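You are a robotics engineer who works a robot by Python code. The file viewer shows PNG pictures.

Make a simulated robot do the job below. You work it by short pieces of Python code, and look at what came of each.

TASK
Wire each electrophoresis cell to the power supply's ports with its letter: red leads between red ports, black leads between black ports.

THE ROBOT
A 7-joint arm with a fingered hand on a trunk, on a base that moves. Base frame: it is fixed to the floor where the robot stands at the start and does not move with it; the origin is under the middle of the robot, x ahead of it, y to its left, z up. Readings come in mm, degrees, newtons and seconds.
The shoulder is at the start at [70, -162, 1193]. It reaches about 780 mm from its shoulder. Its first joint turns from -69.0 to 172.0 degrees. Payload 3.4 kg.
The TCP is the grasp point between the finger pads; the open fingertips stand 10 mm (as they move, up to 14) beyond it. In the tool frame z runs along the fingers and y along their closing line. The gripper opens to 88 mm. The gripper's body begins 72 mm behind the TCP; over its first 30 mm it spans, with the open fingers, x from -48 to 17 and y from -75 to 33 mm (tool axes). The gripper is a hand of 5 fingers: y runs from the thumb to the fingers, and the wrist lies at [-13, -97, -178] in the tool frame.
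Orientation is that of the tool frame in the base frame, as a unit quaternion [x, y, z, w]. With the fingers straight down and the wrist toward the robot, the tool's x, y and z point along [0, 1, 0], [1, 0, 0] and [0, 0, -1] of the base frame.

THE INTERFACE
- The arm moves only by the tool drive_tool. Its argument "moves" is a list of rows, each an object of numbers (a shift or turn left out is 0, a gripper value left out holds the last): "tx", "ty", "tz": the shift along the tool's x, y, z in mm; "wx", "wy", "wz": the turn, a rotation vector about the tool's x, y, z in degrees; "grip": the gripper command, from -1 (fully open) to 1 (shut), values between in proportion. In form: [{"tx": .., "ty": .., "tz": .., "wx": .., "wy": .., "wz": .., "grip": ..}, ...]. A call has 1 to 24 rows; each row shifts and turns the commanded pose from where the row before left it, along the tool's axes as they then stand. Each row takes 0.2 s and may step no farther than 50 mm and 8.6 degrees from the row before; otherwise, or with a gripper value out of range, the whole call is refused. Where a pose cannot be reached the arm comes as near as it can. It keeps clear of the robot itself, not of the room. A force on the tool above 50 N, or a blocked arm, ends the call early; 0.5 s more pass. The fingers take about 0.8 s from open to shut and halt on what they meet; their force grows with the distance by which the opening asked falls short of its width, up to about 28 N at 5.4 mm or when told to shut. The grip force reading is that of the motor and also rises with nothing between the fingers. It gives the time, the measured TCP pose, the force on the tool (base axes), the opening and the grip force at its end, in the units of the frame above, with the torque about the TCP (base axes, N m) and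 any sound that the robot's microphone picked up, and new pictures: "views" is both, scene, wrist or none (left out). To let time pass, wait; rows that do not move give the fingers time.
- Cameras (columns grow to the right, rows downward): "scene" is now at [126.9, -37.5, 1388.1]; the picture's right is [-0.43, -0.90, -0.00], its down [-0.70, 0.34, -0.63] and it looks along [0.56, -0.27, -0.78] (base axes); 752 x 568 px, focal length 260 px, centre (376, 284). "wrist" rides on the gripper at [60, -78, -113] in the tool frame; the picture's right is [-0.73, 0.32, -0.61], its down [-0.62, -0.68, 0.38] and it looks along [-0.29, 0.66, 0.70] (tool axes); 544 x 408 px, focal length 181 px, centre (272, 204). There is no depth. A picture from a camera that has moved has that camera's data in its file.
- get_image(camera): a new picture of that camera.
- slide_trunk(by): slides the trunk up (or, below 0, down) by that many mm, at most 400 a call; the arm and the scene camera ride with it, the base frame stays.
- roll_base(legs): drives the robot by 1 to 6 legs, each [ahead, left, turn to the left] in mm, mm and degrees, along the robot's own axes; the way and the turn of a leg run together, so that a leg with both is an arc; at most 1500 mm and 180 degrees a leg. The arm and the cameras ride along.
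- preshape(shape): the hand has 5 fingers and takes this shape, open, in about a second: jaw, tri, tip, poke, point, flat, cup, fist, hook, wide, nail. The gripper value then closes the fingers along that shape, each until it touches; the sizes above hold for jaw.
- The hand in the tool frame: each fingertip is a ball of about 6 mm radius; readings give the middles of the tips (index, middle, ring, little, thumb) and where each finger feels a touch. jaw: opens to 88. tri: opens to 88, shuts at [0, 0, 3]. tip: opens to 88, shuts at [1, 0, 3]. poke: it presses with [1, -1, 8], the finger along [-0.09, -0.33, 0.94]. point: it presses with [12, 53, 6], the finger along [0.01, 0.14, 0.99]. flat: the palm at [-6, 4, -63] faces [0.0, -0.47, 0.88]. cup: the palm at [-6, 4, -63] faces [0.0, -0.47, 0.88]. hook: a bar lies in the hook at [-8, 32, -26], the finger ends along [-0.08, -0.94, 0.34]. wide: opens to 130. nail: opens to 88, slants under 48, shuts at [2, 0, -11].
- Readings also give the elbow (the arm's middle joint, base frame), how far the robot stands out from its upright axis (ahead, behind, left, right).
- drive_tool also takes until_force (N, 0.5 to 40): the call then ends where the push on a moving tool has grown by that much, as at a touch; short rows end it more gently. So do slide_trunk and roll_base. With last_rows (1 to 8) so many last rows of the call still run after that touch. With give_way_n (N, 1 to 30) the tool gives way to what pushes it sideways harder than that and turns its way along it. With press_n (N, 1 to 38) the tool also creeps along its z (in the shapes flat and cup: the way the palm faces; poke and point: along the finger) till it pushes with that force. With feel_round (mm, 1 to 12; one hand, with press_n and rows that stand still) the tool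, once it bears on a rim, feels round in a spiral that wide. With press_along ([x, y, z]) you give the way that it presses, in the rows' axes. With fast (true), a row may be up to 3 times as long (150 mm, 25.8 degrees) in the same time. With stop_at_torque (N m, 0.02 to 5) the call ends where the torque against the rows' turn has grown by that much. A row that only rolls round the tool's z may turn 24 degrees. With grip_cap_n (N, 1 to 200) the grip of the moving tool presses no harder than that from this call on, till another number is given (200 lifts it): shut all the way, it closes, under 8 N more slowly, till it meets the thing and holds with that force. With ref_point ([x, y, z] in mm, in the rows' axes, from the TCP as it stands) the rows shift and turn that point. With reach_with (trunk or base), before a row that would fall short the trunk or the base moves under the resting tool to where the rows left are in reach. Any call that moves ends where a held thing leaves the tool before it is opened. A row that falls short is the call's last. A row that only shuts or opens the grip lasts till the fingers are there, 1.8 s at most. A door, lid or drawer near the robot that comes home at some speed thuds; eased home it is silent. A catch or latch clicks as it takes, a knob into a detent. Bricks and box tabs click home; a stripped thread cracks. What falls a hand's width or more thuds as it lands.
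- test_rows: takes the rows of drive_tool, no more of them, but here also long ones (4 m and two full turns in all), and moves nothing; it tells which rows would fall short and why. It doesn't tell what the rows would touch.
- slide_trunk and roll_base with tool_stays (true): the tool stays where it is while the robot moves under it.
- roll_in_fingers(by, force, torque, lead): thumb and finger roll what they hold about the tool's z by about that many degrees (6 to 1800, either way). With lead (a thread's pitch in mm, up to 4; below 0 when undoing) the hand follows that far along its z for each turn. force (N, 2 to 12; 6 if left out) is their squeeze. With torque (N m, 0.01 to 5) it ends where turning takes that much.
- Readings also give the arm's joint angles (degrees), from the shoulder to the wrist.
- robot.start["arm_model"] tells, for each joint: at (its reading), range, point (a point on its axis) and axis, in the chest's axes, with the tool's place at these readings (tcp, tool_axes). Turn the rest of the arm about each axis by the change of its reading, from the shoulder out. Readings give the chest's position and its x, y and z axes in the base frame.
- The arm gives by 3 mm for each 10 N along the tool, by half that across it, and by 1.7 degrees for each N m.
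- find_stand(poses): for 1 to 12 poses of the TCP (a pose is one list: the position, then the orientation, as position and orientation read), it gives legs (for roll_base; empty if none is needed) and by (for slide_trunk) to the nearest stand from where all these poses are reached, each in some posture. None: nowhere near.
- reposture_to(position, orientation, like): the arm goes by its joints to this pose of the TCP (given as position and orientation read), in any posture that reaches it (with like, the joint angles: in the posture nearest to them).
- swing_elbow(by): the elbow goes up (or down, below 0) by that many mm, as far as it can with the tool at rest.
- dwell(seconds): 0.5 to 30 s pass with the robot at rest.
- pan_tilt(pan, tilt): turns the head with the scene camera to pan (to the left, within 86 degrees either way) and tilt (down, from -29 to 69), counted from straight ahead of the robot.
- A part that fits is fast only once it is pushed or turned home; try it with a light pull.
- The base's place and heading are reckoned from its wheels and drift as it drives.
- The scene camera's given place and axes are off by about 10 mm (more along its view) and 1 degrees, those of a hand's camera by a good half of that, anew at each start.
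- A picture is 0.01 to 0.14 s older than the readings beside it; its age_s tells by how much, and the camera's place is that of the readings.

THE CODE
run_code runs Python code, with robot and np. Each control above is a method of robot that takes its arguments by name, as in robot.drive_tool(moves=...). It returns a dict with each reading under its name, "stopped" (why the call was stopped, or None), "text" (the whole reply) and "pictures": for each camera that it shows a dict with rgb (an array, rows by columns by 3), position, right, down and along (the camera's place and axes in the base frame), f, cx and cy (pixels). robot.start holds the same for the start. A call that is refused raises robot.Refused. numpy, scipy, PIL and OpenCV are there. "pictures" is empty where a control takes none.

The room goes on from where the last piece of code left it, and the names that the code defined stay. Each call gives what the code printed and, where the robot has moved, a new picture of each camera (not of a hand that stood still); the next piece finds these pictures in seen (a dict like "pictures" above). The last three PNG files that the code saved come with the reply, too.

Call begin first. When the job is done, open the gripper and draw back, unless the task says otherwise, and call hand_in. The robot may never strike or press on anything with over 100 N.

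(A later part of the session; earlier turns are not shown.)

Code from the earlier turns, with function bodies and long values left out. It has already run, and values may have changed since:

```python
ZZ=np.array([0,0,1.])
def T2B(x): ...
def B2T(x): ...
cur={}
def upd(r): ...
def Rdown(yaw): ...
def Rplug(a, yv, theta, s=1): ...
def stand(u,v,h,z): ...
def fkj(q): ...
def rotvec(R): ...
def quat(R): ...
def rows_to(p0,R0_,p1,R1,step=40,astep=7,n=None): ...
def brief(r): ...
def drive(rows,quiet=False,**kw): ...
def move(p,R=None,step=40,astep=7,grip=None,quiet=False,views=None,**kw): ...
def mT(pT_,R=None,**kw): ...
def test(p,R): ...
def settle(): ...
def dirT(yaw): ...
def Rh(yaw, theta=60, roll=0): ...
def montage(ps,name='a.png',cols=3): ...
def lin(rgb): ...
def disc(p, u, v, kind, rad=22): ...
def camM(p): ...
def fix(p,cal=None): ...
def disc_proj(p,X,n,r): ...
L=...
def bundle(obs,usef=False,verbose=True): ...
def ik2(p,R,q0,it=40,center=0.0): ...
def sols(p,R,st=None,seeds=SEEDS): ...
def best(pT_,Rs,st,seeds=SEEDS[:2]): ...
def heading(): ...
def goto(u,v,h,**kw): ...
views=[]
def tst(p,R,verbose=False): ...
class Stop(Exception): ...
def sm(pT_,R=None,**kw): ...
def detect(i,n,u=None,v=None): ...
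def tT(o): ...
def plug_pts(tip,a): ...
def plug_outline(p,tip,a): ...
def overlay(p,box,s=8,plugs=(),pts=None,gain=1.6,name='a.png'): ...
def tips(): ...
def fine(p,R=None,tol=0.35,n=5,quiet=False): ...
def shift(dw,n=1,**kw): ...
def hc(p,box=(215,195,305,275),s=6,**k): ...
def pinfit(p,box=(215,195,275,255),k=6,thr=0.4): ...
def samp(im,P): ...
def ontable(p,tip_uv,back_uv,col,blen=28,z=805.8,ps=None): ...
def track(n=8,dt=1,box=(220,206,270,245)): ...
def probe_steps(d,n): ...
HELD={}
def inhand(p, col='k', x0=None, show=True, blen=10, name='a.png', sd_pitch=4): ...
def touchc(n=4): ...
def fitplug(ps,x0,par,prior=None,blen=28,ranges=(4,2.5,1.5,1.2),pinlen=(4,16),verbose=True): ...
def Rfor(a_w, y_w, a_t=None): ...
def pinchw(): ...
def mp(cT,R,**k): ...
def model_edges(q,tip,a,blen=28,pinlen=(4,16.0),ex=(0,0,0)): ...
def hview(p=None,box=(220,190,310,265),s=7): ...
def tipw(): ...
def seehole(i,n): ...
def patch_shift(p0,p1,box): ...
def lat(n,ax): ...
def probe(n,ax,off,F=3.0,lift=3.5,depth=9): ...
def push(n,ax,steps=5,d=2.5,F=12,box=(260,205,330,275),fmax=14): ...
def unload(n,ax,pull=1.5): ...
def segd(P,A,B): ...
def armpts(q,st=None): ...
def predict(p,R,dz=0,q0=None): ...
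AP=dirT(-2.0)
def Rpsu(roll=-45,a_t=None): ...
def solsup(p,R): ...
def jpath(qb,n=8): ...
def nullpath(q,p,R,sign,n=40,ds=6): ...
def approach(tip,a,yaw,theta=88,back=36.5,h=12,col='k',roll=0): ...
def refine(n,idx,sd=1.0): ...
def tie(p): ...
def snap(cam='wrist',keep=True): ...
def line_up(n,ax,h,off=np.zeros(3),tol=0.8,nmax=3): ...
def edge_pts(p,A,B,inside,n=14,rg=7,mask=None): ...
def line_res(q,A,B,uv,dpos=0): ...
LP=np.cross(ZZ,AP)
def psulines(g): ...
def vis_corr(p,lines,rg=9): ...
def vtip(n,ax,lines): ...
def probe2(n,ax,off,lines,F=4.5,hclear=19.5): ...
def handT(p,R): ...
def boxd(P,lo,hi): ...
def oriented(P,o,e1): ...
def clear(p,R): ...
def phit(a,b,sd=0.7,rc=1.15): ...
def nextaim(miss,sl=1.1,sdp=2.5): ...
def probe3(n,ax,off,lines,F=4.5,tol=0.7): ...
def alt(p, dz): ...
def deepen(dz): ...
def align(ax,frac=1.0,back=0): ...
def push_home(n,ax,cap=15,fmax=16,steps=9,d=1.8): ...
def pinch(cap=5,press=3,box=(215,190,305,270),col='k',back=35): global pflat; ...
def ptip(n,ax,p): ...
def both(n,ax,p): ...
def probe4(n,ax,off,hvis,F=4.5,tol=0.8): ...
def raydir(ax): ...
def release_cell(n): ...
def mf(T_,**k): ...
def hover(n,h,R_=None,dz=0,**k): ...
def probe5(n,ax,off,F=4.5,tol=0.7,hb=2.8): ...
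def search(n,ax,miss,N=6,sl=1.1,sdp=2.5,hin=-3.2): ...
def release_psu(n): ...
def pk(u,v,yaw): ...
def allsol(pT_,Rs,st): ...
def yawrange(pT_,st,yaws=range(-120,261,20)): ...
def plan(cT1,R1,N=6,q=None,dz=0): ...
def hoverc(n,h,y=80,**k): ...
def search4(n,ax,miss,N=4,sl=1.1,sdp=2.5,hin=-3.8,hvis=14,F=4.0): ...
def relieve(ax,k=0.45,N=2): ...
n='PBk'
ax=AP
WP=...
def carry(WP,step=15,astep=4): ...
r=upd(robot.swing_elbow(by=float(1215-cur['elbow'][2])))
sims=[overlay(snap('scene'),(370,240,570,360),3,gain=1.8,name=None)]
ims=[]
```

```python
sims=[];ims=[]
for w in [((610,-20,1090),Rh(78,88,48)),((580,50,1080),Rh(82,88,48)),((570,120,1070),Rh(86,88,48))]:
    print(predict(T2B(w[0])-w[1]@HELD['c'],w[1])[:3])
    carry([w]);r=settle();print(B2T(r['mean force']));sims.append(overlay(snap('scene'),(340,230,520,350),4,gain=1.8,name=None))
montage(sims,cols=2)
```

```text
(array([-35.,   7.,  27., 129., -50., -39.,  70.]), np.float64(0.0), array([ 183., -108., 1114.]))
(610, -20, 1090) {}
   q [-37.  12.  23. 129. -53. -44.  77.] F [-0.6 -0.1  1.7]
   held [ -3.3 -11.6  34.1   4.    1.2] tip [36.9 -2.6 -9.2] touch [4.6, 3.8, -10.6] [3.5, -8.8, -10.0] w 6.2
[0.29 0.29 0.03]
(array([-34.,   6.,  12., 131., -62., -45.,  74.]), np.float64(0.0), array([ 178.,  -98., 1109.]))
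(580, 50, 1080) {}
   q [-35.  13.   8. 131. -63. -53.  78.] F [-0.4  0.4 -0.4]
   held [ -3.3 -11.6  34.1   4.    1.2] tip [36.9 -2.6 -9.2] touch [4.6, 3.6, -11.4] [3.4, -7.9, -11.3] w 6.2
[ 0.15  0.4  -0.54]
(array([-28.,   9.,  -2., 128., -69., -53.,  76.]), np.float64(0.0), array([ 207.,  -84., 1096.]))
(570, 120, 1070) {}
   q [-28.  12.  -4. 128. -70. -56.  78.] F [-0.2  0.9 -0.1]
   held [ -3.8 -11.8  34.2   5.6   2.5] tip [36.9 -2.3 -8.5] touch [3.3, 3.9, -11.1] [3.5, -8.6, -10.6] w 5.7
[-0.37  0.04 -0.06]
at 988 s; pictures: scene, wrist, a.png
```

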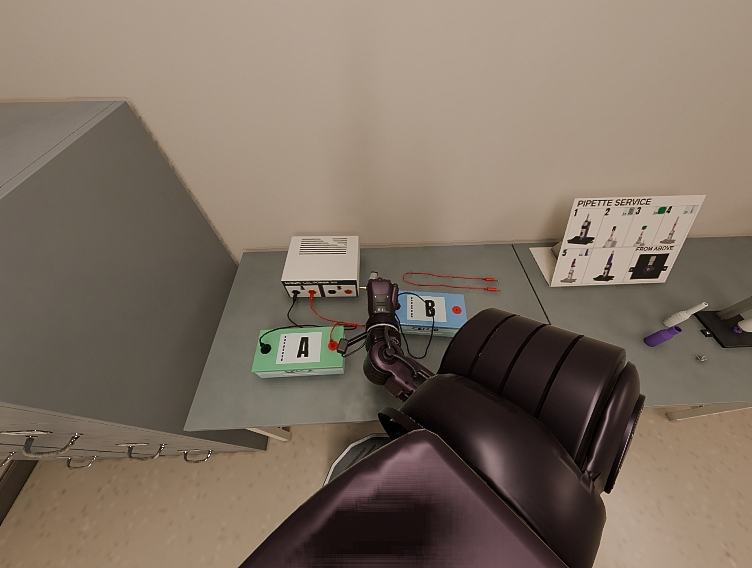

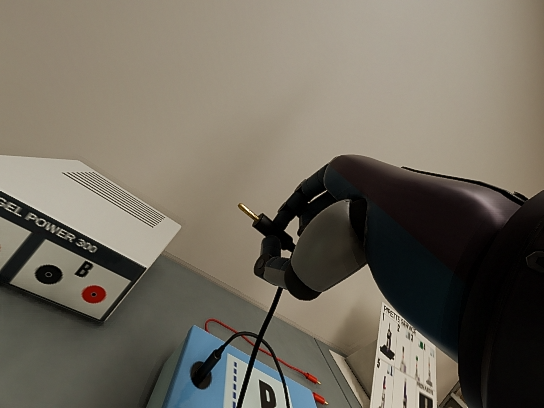

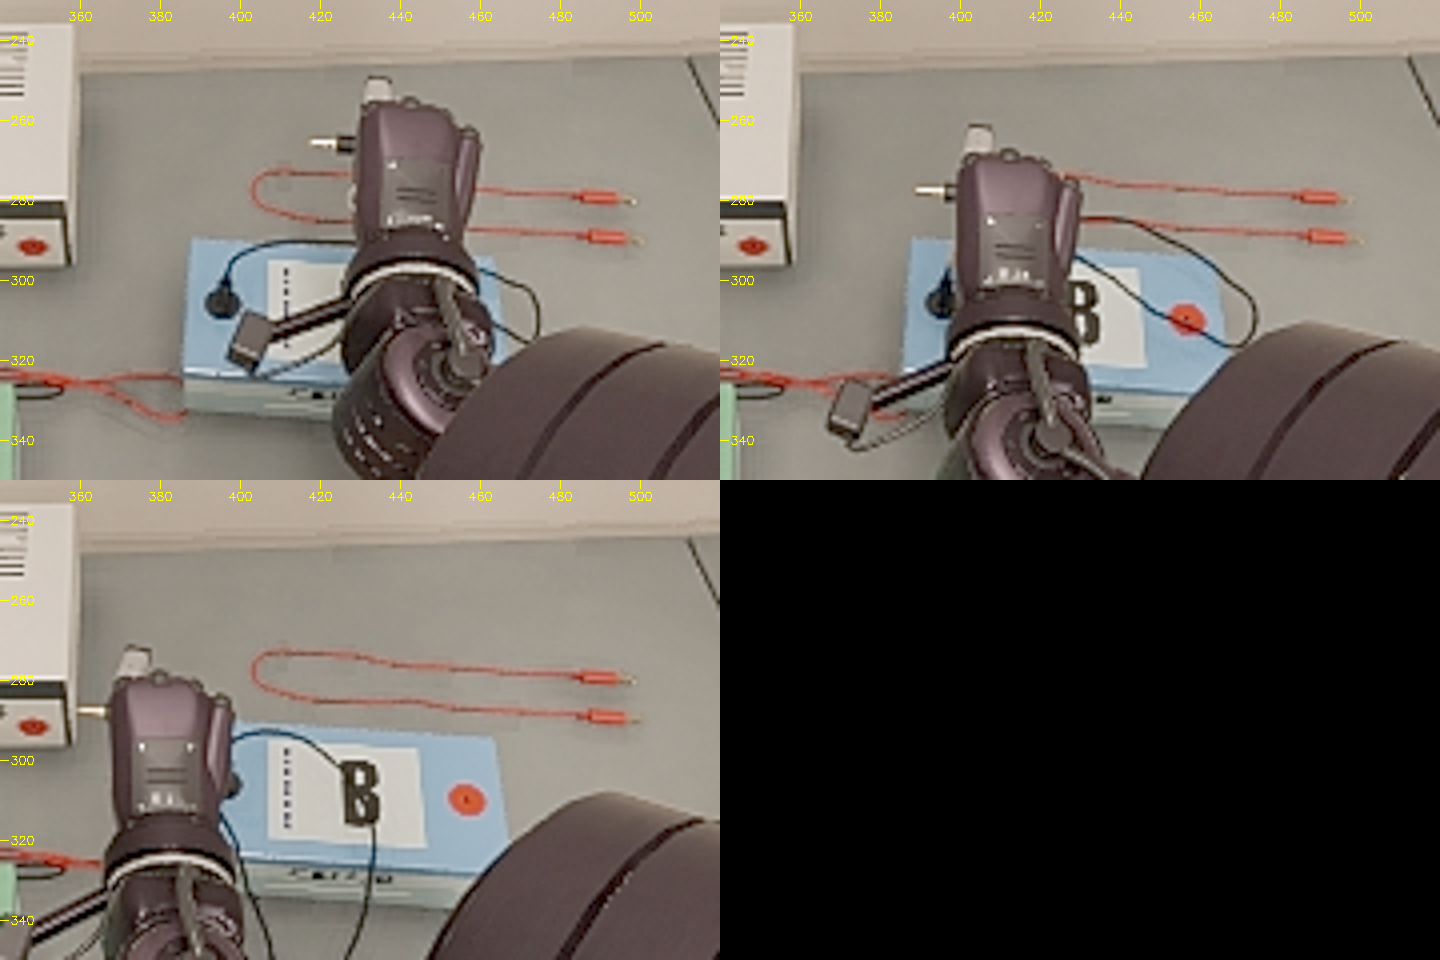

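```python
ims=[]
WP=[((520,60,1000),Rh(78,88,25)),((495,10,945),Rh(68,88,-8)),((490,5,945),Rh(62,88,-24))]
q=np.array(cur['joint angles'])
for c_,R_ in WP:
    o=predict(T2B(c_)-R_@HELD['c'],R_,0,q);q=o[0];print(o[:3])
carry(WP)
r=upd(robot.swing_elbow(by=float(1318-cur['elbow'][2])));brief(r)
montage(ims,cols=3)
```

```text
(array([-37.,   9.,   3., 131., -47., -63.,  71.]), np.float64(0.0), array([ 178., -115., 1119.]))
(array([-36.,  16.,  17., 128.,  -2., -80.,  63.]), np.float64(0.0), array([ 210., -140., 1125.]))
(array([-40.,  40.,  12., 125.,  25., -81.,  86.]), np.float64(2.2), array([ 302., -207., 1183.]))
(520, 60, 1000) {}
   q [-37.  11.   2. 132. -46. -64.  71.] F [ 0.3  0.5 -0.4]
   held [ -3.7 -11.4  34.3   4.9   4.2] tip [37.  -1.2 -8.5] touch [3.3, 4.2, -11.3] [3.0, -8.3, -11.3] w 5.7
(495, 10, 945) {}
   q [-36.  15.  18. 129.  -2. -80.  62.] F [-0.1 -0.  -0.2]
   held [ -3.6 -11.7  34.    7.2   1.3] tip [36.6 -2.8 -7.4] touch [3.4, 4.0, -10.8] [2.9, -8.2, -11.4] w 5.9
(490, 5, 945) {}
   q [-42.  47.   9. 125.  27. -78.  93.] F [-0.   0.1  0.4]
   held [ -3.5 -11.7  33.7   7.1   0.6] tip [36.4 -3.1 -7.5] touch [3.5, 3.8, -11.0] [2.0, -8.1, -10.5] w 5.9
T [487.4   5.1 934.8] F [-0.1 -0.3 -0.1] w 5.9 gf 10.1 q [-27, 81, -31, 125, 27, -59, 132] elb [ 459. -197. 1310.]  ['touch: [[3.7, 3.8, -10.9], -, -, -, [2.1, -8.6, -11.2]]']
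at 995 s; pictures: scene, wrist, a.png
```

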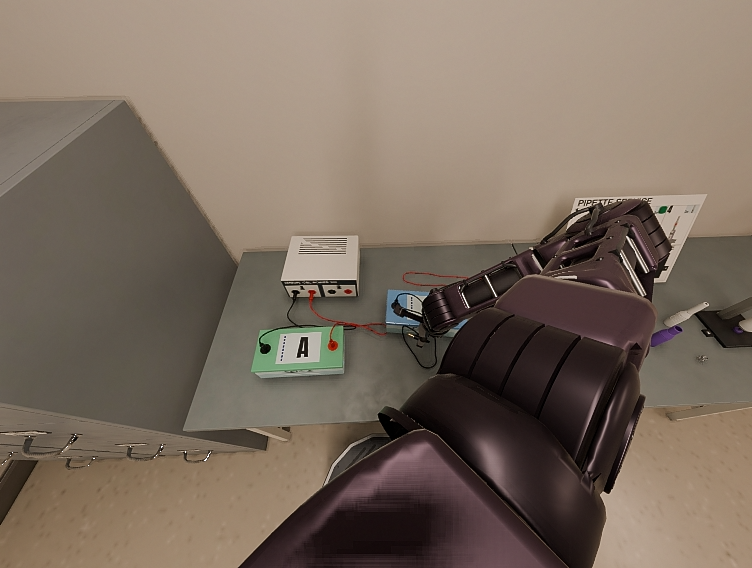

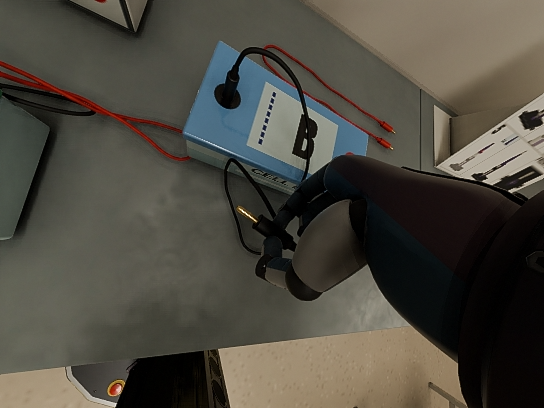

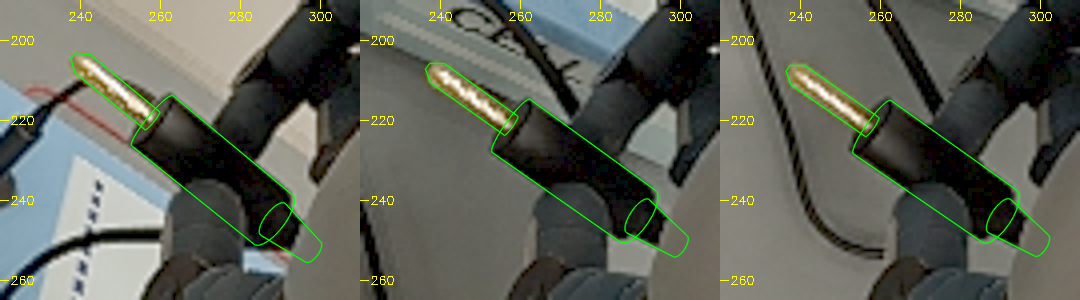

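```python
ims=[]
carry([((520,70,955),Rh(48,88,-36)),((560,130,955),Rh(28,88,-43)),((610,180,945),Rh(10,88,-45))])
r=upd(robot.swing_elbow(by=35));brief(r)
carry([((640,240,925),Rpsu(-45))])
for n_ in ('PBk','PBr'): seehole(len(views)-1,n_)
montage(ims,cols=4)
R_=Rpsu(-45)
for dz in (0,-30,-50): print(dz,predict(L[n]+AP*19-R_@HELD['tip'],R_,dz)[:4])
```

```text
(520, 70, 955) {}
   q [-13.  72. -26. 118.  51. -65. 124.] F [ 0.4 -0.2  0.7]
   held [ -3.1 -11.3  33.8   7.8   0.3] tip [36.4 -2.9 -6.7] touch [3.1, 4.2, -11.4] [2.6, -8.5, -10.4] w 5.9
(560, 130, 955) {}
   q [  2.  62. -30. 108.  57. -70. 134.] F [-0.4  0.2 -0.7]
   held [ -3.3 -11.4  33.8   6.4  -0.1] tip [36.5 -3.4 -7.6] touch [3.0, 3.4, -10.7] [1.9, -7.6, -10.7] w 5.9
(610, 180, 945) {}
   q [ 13.  53. -33.  95.  55. -72. 146.] F [-0.4 -0.8  0.6]
   held [ -3.8 -12.1  34.1   6.8  -0. ] tip [36.8 -3.8 -8.1] touch [2.5, 3.6, -10.6] [2.1, -7.5, -11.3] w 5.9
T [608.  182.9 935. ] F [-0.5 -0.6 -0.1] w 5.9 gf 10.1 q [24, 60, -51, 95, 61, -64, 152] elb [ 496.  -99. 1222.]  ['touch: [[2.1, 3.8, -10.8], -, -, -, [2.0, -7.5, -10.7]]']
(640, 240, 925) {'cellA': (44, 9)}
   q [ 30.  45. -51.  83.  50. -68. 168.] F [-0.4  0.1  0.6]
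   held [ -3.  -10.8  33.6   4.1  -2.3] tip [36.4 -4.3 -8.4] touch [3.6, 4.1, -10.7] [1.6, -8.0, -11.9] w 5.9
PBk view 185 resid px [ 0.1  -1.07] area 0.99 ok True
PBr view 185 resid px [ 0.25 -1.11] area 1.22 ok True
0 (array([ 44.,  23., -50.,  21.,  63., -51., 128.]), np.float64(0.0), array([ 489.,  103., 1178.]), array([ 676.,  204., 1025.]))
-30 (array([ 40.,  31., -51.,  42.,  60., -58., 140.]), np.float64(0.0), array([ 499.,   55., 1149.]), array([ 676.,  204., 1025.]))
-50 (array([ 40.,  34., -51.,  50.,  59., -62., 144.]), np.float64(0.0), array([ 505.,   38., 1134.]), array([ 676.,  204., 1025.]))
at 1003 s; pictures: scene, wrist, a.png
```

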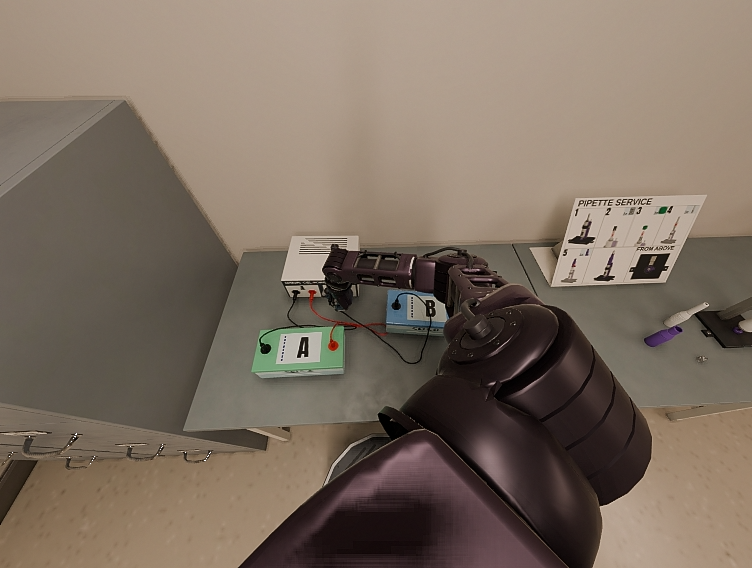

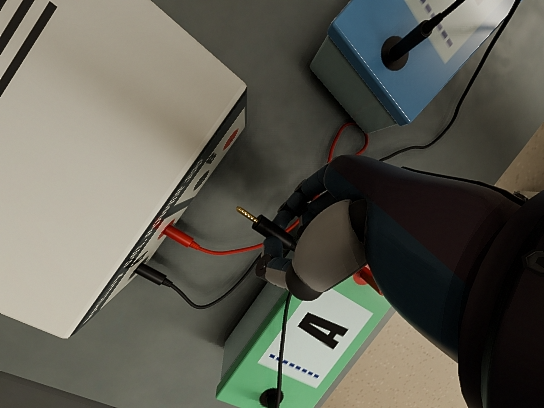

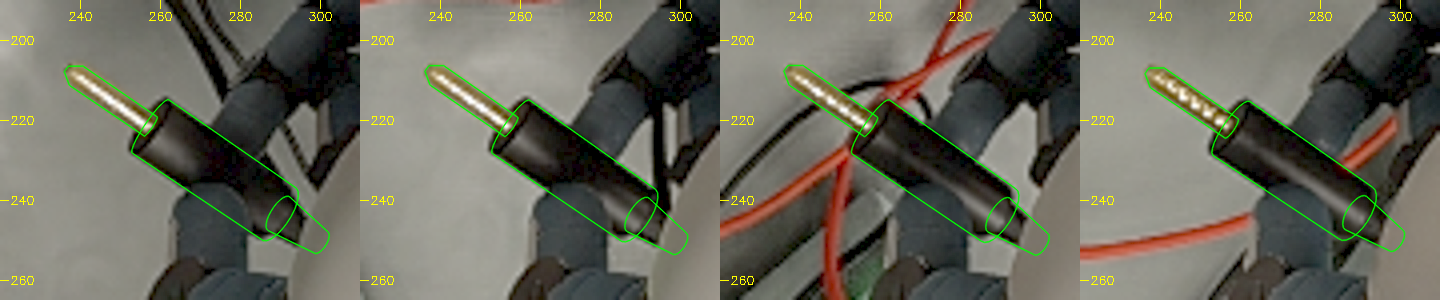

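```python
hover(n,32,dz=75);ims=[hview(s=5)];i0=len(views)-1;seehole(i0,n)
r=upd(robot.slide_trunk(by=-50));brief(r);settle();ims.append(hview(s=5));seehole(len(views)-1,n)
hover(n,34,dz=0);settle();ims.append(hview(s=5));seehole(len(views)-1,n)
hover(n,30,dz=0);settle();ims.append(hview(s=5));seehole(len(views)-1,n)
montage(ims,cols=2,name='b.png');print(i0,len(views))
p=views[-1];overlay(p,(150,130,320,300),6,[(p['tp']+p['tR']@HELD['tip'],p['tR']@HELD['a'])],np.array([L[n]]),gain=2.2)
```

```text
{'psu': (57, 2), 'cellA': (45, 9)} (array([ 33.,  42., -51.,  74.,  55., -67., 161.]), np.float64(0.0), array([ 500.,   -9., 1182.]))
T [648.3 259.2 906.2] F [ 0.   0.2 -0.8] w 5.9 gf 9.9 q [33, 42, -52, 75, 55, -67, 162] elb [ 498.   -8. 1188.]  ['touch: [[2.7, 4.1, -11.1], -, -, -, [2.2, -7.9, -11.8]]']
   err [-0.4 -1.9  0.5] [ 0.1 -0.4 -0.2]
   held [ -3.3 -11.2  33.7   4.4  -1.9] tip [36.4 -4.4 -8.6] touch [2.7, 4.1, -11.1] [2.2, -7.9, -11.8] w 5.9
PBk view 186 resid px [ 1.06 -1.65] area 0.86 ok True
T [647.6 259.7 856.5] F [-0.3  0.5 -0.2] w 5.9 gf 10.2 q [33, 42, -52, 75, 54, -66, 162] elb [ 501.  -10. 1134.]  ['touch: [[2.9, 4.6, -10.4], -, -, -, [2.4, -8.3, -10.5]]']
   held [ -3.4 -11.3  33.7   5.7  -0.9] tip [36.4 -3.9 -8. ] touch [2.8, 4.6, -10.7] [2.3, -7.9, -11.0] w 5.9
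PBk view 187 resid px [ 1.07 -0.72] area 0.98 ok True
{'table': (20, 5), 'psu': (53, 19), 'cellA': (19, 10), 'PAr': (47, 13)} (array([ 32.,  40., -53.,  70.,  52., -62., 162.]), np.float64(0.0), array([ 494.,   -2., 1125.]))
T [649.  262.5 830.5] F [-0.4 -0.5  0.2] w 5.9 gf 9.3 q [32, 39, -53, 70, 52, -63, 161] elb [ 491.    3. 1124.]  ['touch: [[3.0, 4.0, -10.4], -, -, -, [1.4, -8.0, -10.9]]']
   err [1.9 1.3 0.5] [-0.3  0.2 -0.1]
   held [ -3.4 -11.2  33.7   5.4  -0.7] tip [36.5 -3.7 -8. ] touch [3.2, 4.1, -10.8] [1.2, -7.9, -11.1] w 5.9
PBk view 188 resid px [-0.64 -0.64] area 1.03 ok True
{'table': (20, 5), 'psu': (51, 3), 'cellA': (24, 10), 'PAr': (46, 13)} (array([ 32.,  39., -53.,  69.,  52., -62., 160.]), np.float64(0.0), array([ 494.,    0., 1125.]))
T [649.6 260.2 829. ] F [ 0.1  0.2 -0.5] w 5.9 gf 9.5 q [32, 39, -53, 69, 52, -62, 160] elb [ 493.    0. 1125.]  ['touch: [[3.4, 4.2, -10.7], -, -, -, [2.5, -7.9, -11.6]]']
   err [-1.4 -0.8 -1. ] [ 0.2  0.1 -0. ]
   held [ -3.3 -11.2  33.7   5.7  -0.7] tip [36.4 -3.7 -7.8] touch [2.5, 3.6, -11.3] [1.9, -7.8, -11.3] w 5.9
PBk view 189 resid px [0.43 0.53] area 0.97 ok True
186 190
at 1008 s; pictures: scene, wrist, b.png, a.png
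```

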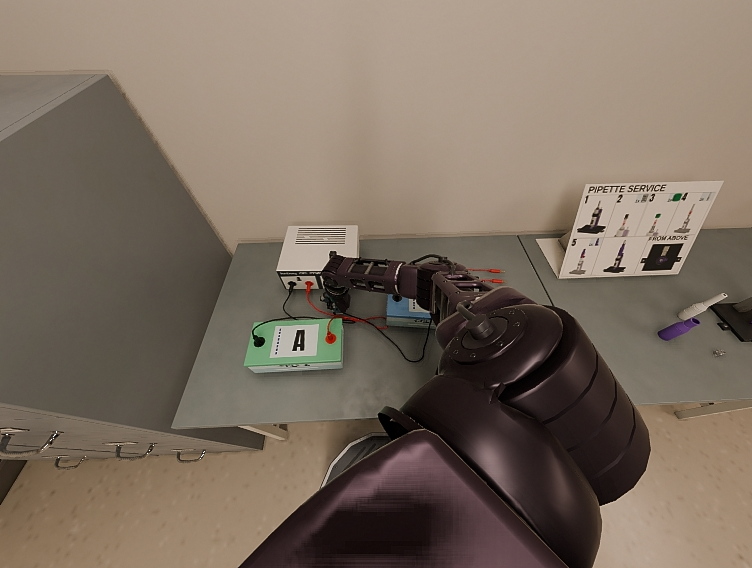

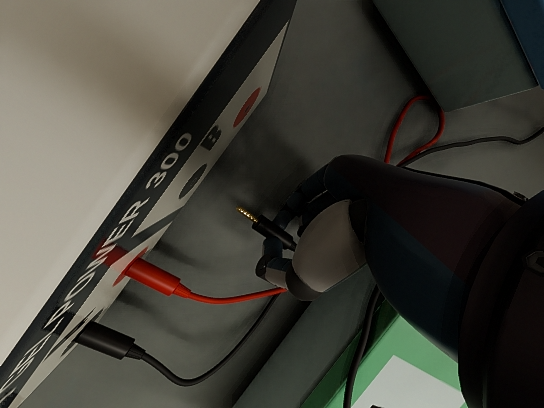

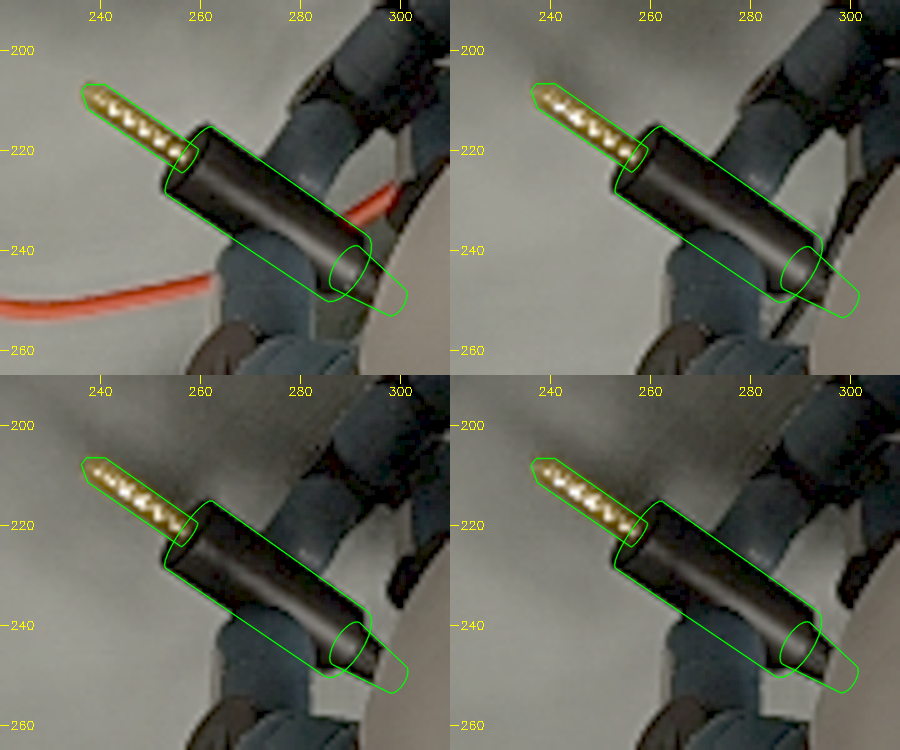

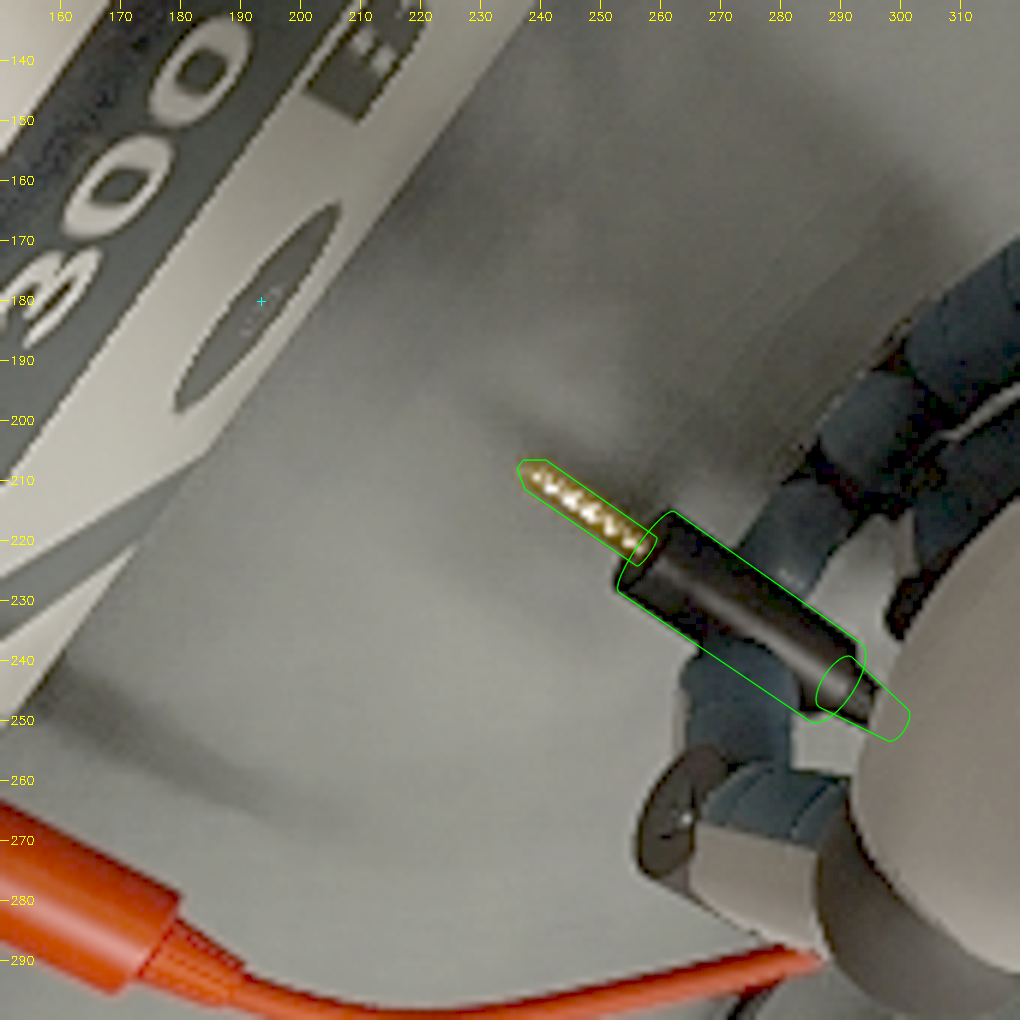

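```python
refine(n,[186,187,188,189],sd=0.8);print(B2T(L[n]))
hover(n,25);settle();hview()
h1,ims,e1=probe4(n,ax,raydir(ax)*-1.5,hvis=24)
montage(ims,cols=2,name='b.png')
if h1>-3.2:
    miss=[0.4*raydir(ax)*-1.5+0.6*e1];ok=search(n,ax,miss,N=4)
```

```text
PBk 4 shift [-0.04 -0.57 -0.  ] resid mm [-0.7  1.2 -0.5  0.1  0.8 -0.1  0.1 -0.8]
[716.35 252.37 840.5 ]
{'table': (20, 5), 'psu': (46, 3), 'cellA': (28, 10), 'PAr': (44, 13)} (array([ 33.,  39., -53.,  68.,  52., -62., 159.]), np.float64(0.0), array([ 495.,    2., 1126.]))
T [655.8 259.7 830.8] F [0.2 0.6 0.3] w 5.9 gf 10.1 q [33, 39, -53, 68, 53, -62, 159] elb [ 494.    4. 1126.]  ['touch: [[3.3, 3.9, -11.8], -, -, -, [1.8, -7.9, -10.4]]']
   err [-0.2 -0.5  0.7] [0.2 0.2 0. ]
   held [ -3.3 -11.2  33.7   5.9  -0.8] tip [36.4 -3.8 -7.8] touch [3.3, 4.4, -11.1] [2.0, -8.0, -11.4] w 5.9
 held [ -3.4 -11.3  33.7   5.8  -0.7] aim [-0.  -0.3  1.5] from [-0.  -0.8  1. ] at [-0.  -0.5  0.9] h -0.6 F [-3.2  0.3  0.1] stopped in row 7:  w 5.4
 aim [ 0.   0.2 -1.2] from [ 0.   0.4 -1.7] 3.8 at [-0.  -0.4 -1.5] h -0.4 F [-2.4 -0.  -0.7] stopped in row 10: w 5.4
 aim [ 0.   0.5 -0.2] from [0.  1.1 0.2] 2.4 at [0. 1. 1.] h -1.1 F [-2.9  0.1 -0.7] stopped in row 8:  w 5.4
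 aim [-0.  -0.5  3. ] from [-0.  -0.2  2.7] 2.5 at [-0.  -0.5  4.2] h -7.3 F [-4.4 -0.2 -0.3]  w 5.4
IN
at 1029 s; pictures: scene, wrist, b.png, a.png
```

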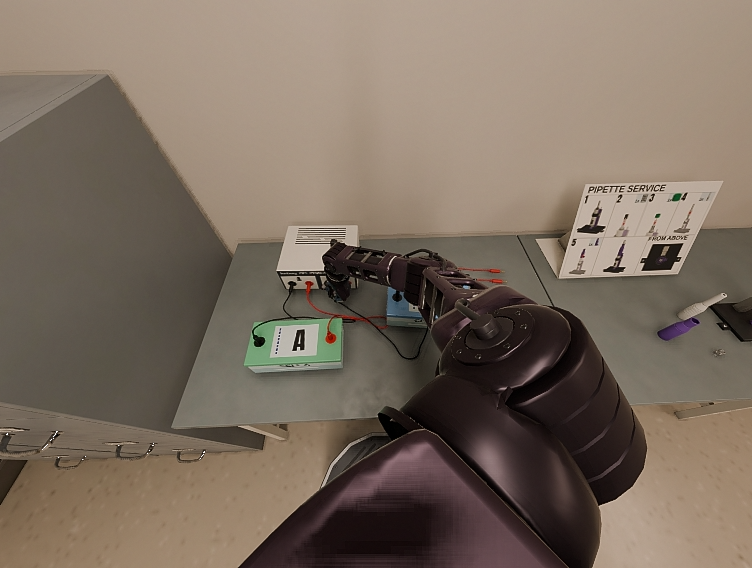

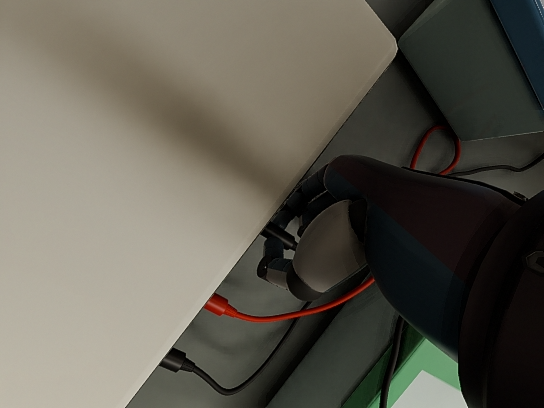

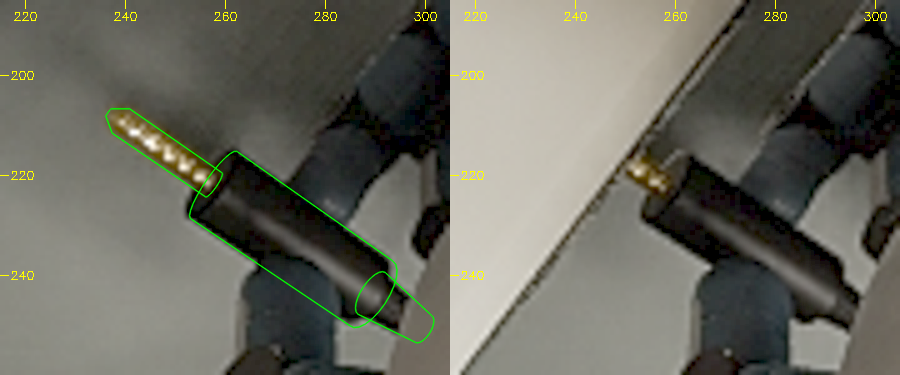

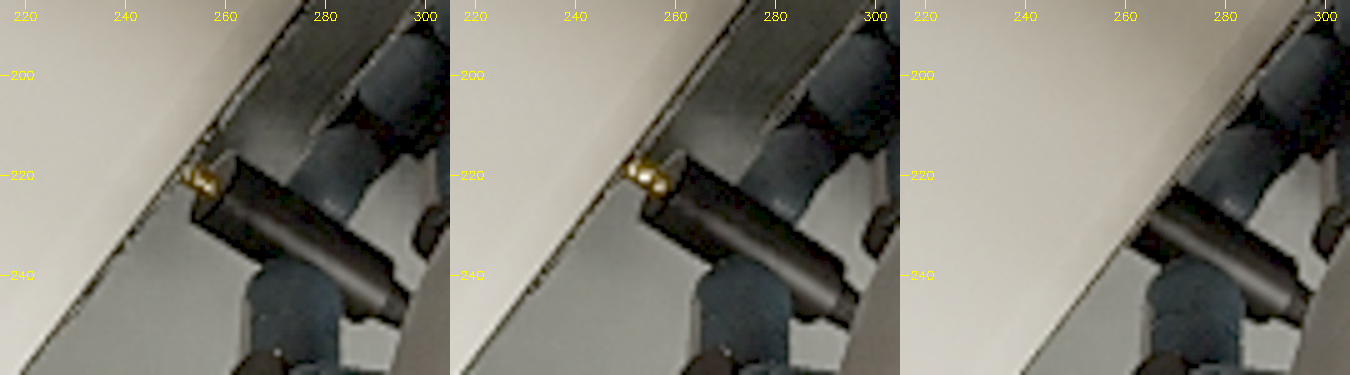

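```python
deepen(2.5);align(ax,0.4,6);relieve(ax)
push(n,ax,2,d=2.2,F=7,fmax=9);relieve(ax)
print(clear(cur['p']+ax*(lat(n,ax)[1]+19),cur['R']))
sn=push_home(n,ax,cap=14,fmax=13,steps=7);print(sn,clear(cur['p'],cur['R']),cur['touch'])
```

```text
held [36.06 -2.37 -5.81] [0.99 0.02 0.15]
turn [ 0.08  1.25 -0.73]
T [690.7 260.5 833.4] F [-2.2 -0.9 -0.2] w 5.4 gf 10.0 q [36, 37, -51, 59, 54, -60, 152] elb [ 497.   23. 1128.]  ['touch: [[3.2, 3.7, -10.3], -, -, -, [2.0, -9.0, -10.5]]']
relieved [-1.7 -0.3 -0.2] h -9.2  [[2.8, 3.9, -10.6], None, None, None, [2.0, -8.1, -11.1]]
at [0.  0.1 1.6] h -9.9 F [-4.1  0.6 -0.4] tq [-0.01  0.02  0.02]    w 5.4 10.1 [[3.4, 4.2, -10.2], None, None, None, [1.3, -9.3, -11.8]]
at [0.  0.6 1.1] h -10.9 F [-6.3  0.4 -0.2] tq [-0.02  0.06  0.01]    w 5.4 9.7 [[3.0, 4.4, -10.5], None, None, None, [1.0, -7.9, -10.9]]
relieved [-6.5  0.8 -0.2] h -11.0  [[3.0, 4.6, -9.5], None, None, None, [1.5, -8.3, -11.5]]
{'table': (22, 5), 'psu': (3, 3), 'PAr': (43, 13)}
at [0.1 1.6 1.2] h -10.2 F [-8.4 -0.2 -0.3] tq [0.   0.07 0.04]  w 5.1 13.9 [3.4, 4.1, -10.0] [1.6, -7.2, -11.6]
at [-0.  -0.2  2.2] h -10.6 F [-10.8   0.2   0.1] tq [-0.02  0.07  0.01]  w 4.6 13.6 [2.9, 4.0, -9.7] [0.4, -7.2, -10.5]
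at [0.  0.9 0.5] h -13.1 F [-12.4   0.3   0.2] tq [-0.04  0.15  0.02]  w 4.6 13.8 [2.7, 4.2, -10.9] [-0.7, -7.0, -11.2]
at [0.  0.3 0.7] h -15.0 F [-13.9   0.2   0.6] tq [0.04 0.15 0.03]  w 4.6 14.1 [2.5, 3.9, -9.6] [-1.4, -6.9, -11.2]
False {'table': (22, 5), 'psu': (7, 3), 'PAr': (43, 13)} [[2.5, 3.9, -9.6], None, None, None, [-1.4, -6.9, -11.2]]
at 1039 s; pictures: scene, wrist, a.png
```

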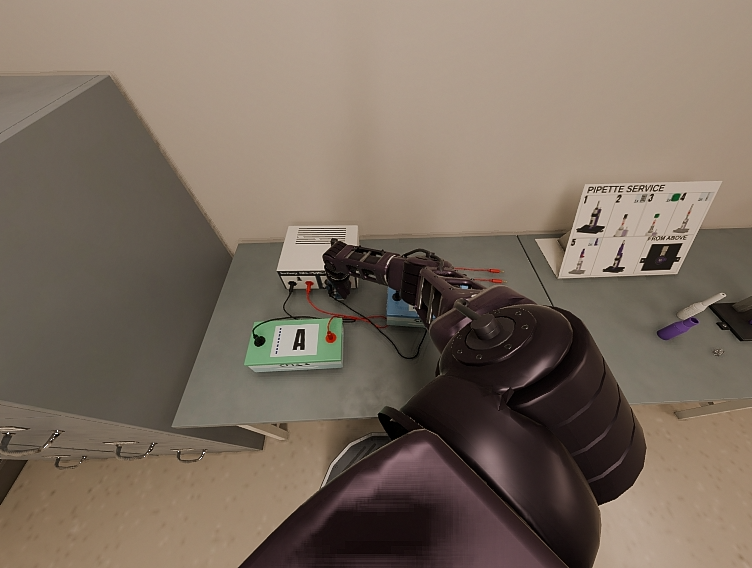

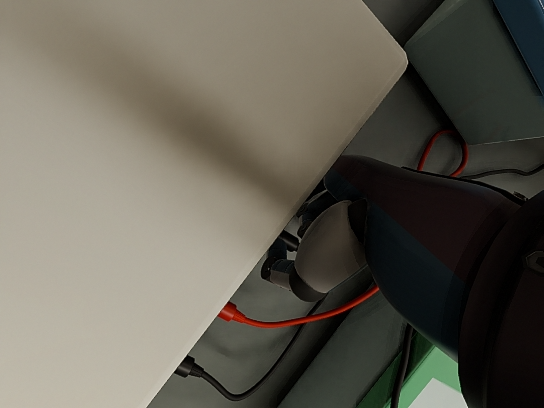

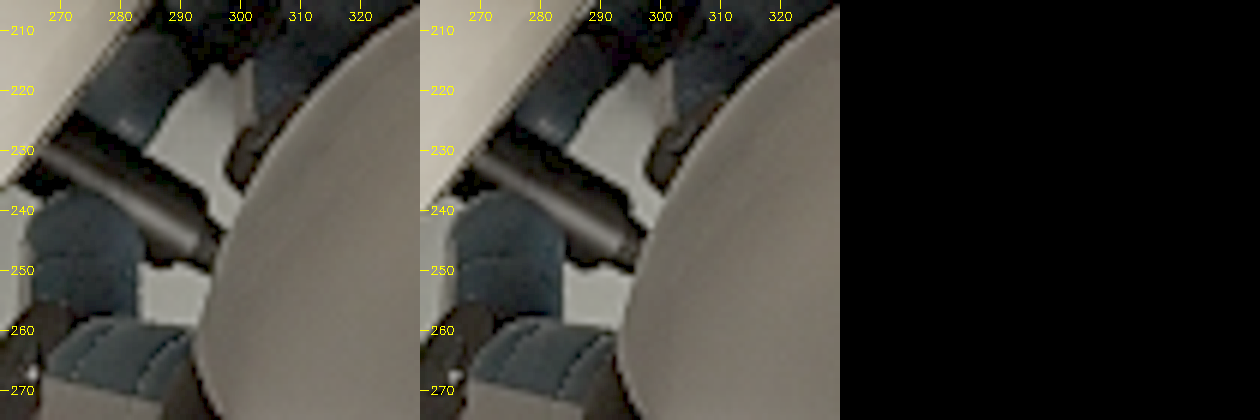

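```python
sn=push_home(n,ax,cap=16,fmax=17,steps=4,d=1.5);print(sn,clear(cur['p'],cur['R']),cur['touch'])
overlay(snap(keep=False),(240,190,330,280),9,gain=2.5)
```

```text
at [0.  0.7 1.7] h -13.8 F [-15.2   1.    1.4] tq [-0.04  0.17  0.02]  w 4.5 15.7 [2.5, 3.9, -10.4] [-0.4, -7.0, -10.7]
at [0.  1.1 1.3] h -15.8 F [-16.   -0.1   1.7] tq [-0.01  0.16  0.02]  w 4.6 16.2 [3.2, 4.1, -10.3] [-1.3, -6.6, -10.1]
at [0.  1.  0.9] h -17.0 F [-17.4   1.2   3.1] tq [-0.02  0.23  0.05]  w 5.0 16.2 [3.7, 3.9, -9.8] [-1.8, -6.8, -12.2]
False {'table': (22, 5), 'psu': (5, 3), 'PAr': (42, 13)} [[3.7, 3.9, -9.8], None, None, None, [-1.8, -6.8, -12.2]]
at 1043 s; pictures: scene, wrist, a.png
```

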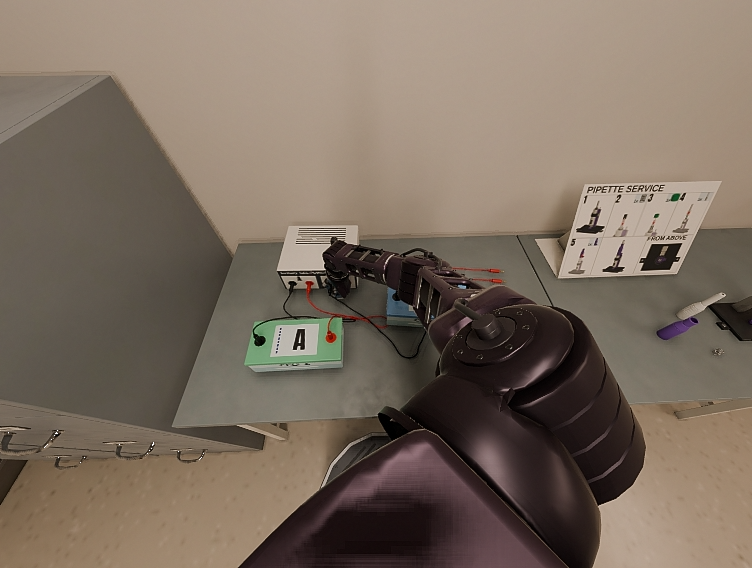

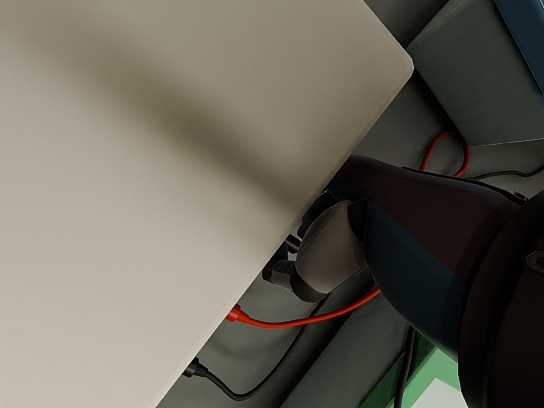

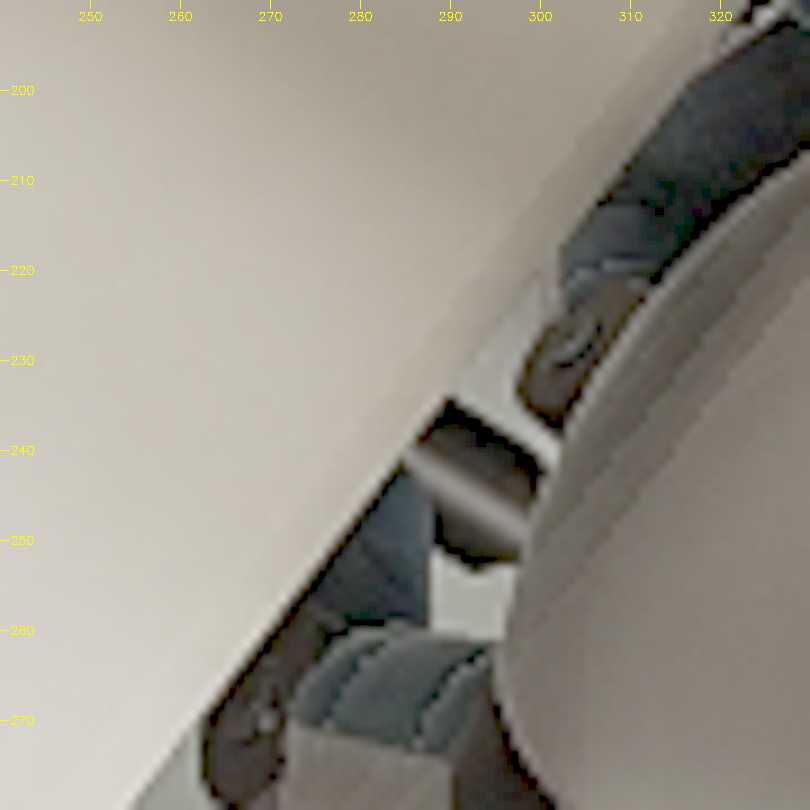

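```python
r=shift(-ax*1.5,1,quiet=True)
relieve(ax,N=3);ims=[overlay(snap(keep=False),(240,190,330,280),5,gain=2.5,name=None)]
def wig(ax,dirs,amp=1.0):
    for d_ in dirs:
        shift(d_*amp,1,quiet=True);r=settle();hd=r.get('heard')
        print('wig',B2T(d_*amp).round(1),'F',B2T(r['mean force']).round(1),'h',round(lat(n,ax)[1],1),hd or '',r['touch'][0],r['touch'][4])
wig(ax,[ZZ,-ZZ,LP,-LP,-LP,LP],1.0)
ims.append(overlay(snap(keep=False),(240,190,330,280),5,gain=2.5,name=None));montage(ims,cols=2)
```

```text
relieved [-13.1   0.8   0.4] h -16.7  [[3.1, 3.9, -9.8], None, None, None, [-1.8, -7.1, -10.7]]
wig [0. 0. 1.] F [-13.4   1.4   0.8] h -16.7  [3.4, 4.0, -10.2] [-2.2, -6.6, -11.3]
wig [ 0.  0. -1.] F [-13.1   1.1   2.1] h -16.7  [3.1, 4.5, -10.1] [-2.5, -7.0, -11.3]
wig [0. 1. 0.] F [-13.2   0.    0.6] h -17.0  [2.9, 3.9, -10.1] [-1.7, -7.5, -10.8]
wig [-0. -1.  0.] F [-13.5   0.6   1.8] h -17.3  [2.6, 5.0, -9.8] [-1.9, -6.7, -10.8]
wig [-0. -1.  0.] F [-13.3   2.1   2.7] h -17.4  [1.7, 3.9, -9.9] [-2.2, -7.8, -10.4]
wig [0. 1. 0.] F [-13.9   1.4   2.8] h -17.5  [3.2, 3.6, -9.3] [-2.1, -7.1, -10.9]
at 1051 s; pictures: scene, wrist, a.png
```

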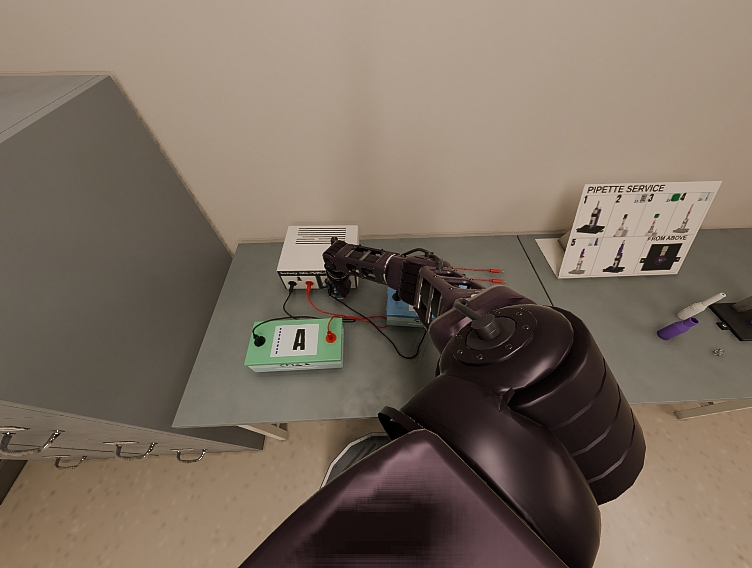

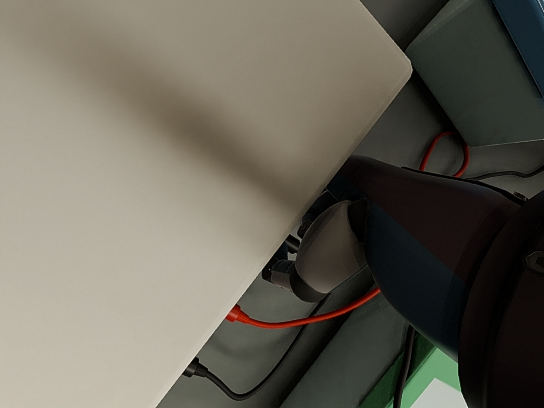

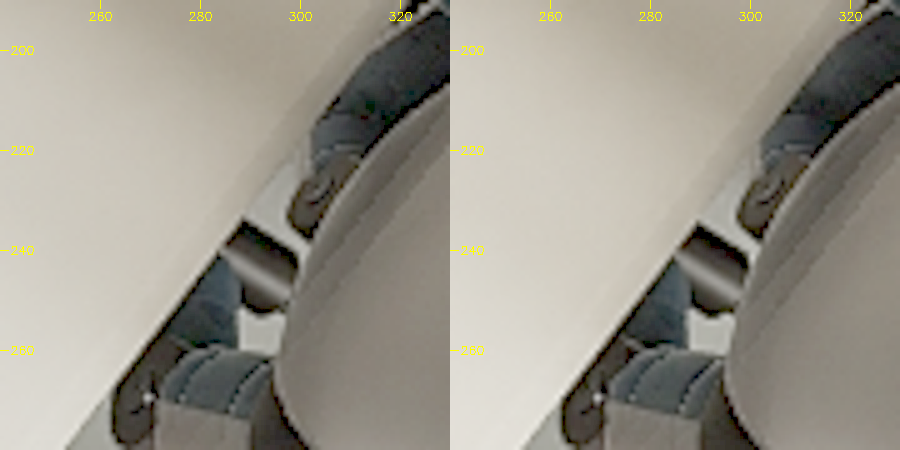

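```python
for i in range(10):
    r=settle();f=-np.array(r['mean force'])@ax;print('  h',round(lat(n,ax)[1],1),'F',B2T(r['mean force']).round(1),r.get('heard') or '')
    if f<1: break
    shift(-ax*float(np.clip(f*0.28,0.7,2.5)),1,quiet=True)
Pg,Rg=cur['p'].copy(),cur['R'].copy();cg=touchc();print(cg,B2T(Pg+Rg@cg-L[n]))
r=drive([{'grip':0.8},{'grip':0.6},{'grip':0.4},{}])
r=shift(-ax*5-cur['R'][:,2]*18,4)
r=shift(-ax*38+ZZ*10,4);settle()
p=snap();overlay(p,(140,140,290,290),7,[(L[n]+ax*12,ax)],gain=2.2)
```

```text
h -17.4 F [-13.1   1.4   2.9] 
  h -16.6 F [-9.4  1.4  2.2] 
  h -15.8 F [-6.6  1.4  0.4] 
  h -15.2 F [-2.6  0.2  0. ] 
  h -15.7 F [-1.4  0.9  1.6] 
  h -15.7 F [-0.7  0.6  0. ] 
[  0.76  -2.02 -10.55] [-19.93   0.67   2.27]
T [696.9 259.5 833.6] F [-0.1 -0.2 -0. ] w 26.2 gf 0.0 q [37, 36, -50, 56, 54, -60, 150] elb [ 500.   26. 1131.]  
T [688.3 247.2 847.3] F [-0.7  0.2 -0.4] w 26.2 gf 0.1 q [34, 40, -49, 65, 54, -63, 154] elb [ 503.    1. 1137.]  
T [651.  247.4 857.2] F [ 0.2 -0.5  0.1] w 26.2 gf 0.1 q [30, 44, -49, 79, 50, -66, 164] elb [ 494.  -22. 1134.]
at 1062 s; pictures: scene, wrist, a.png
```

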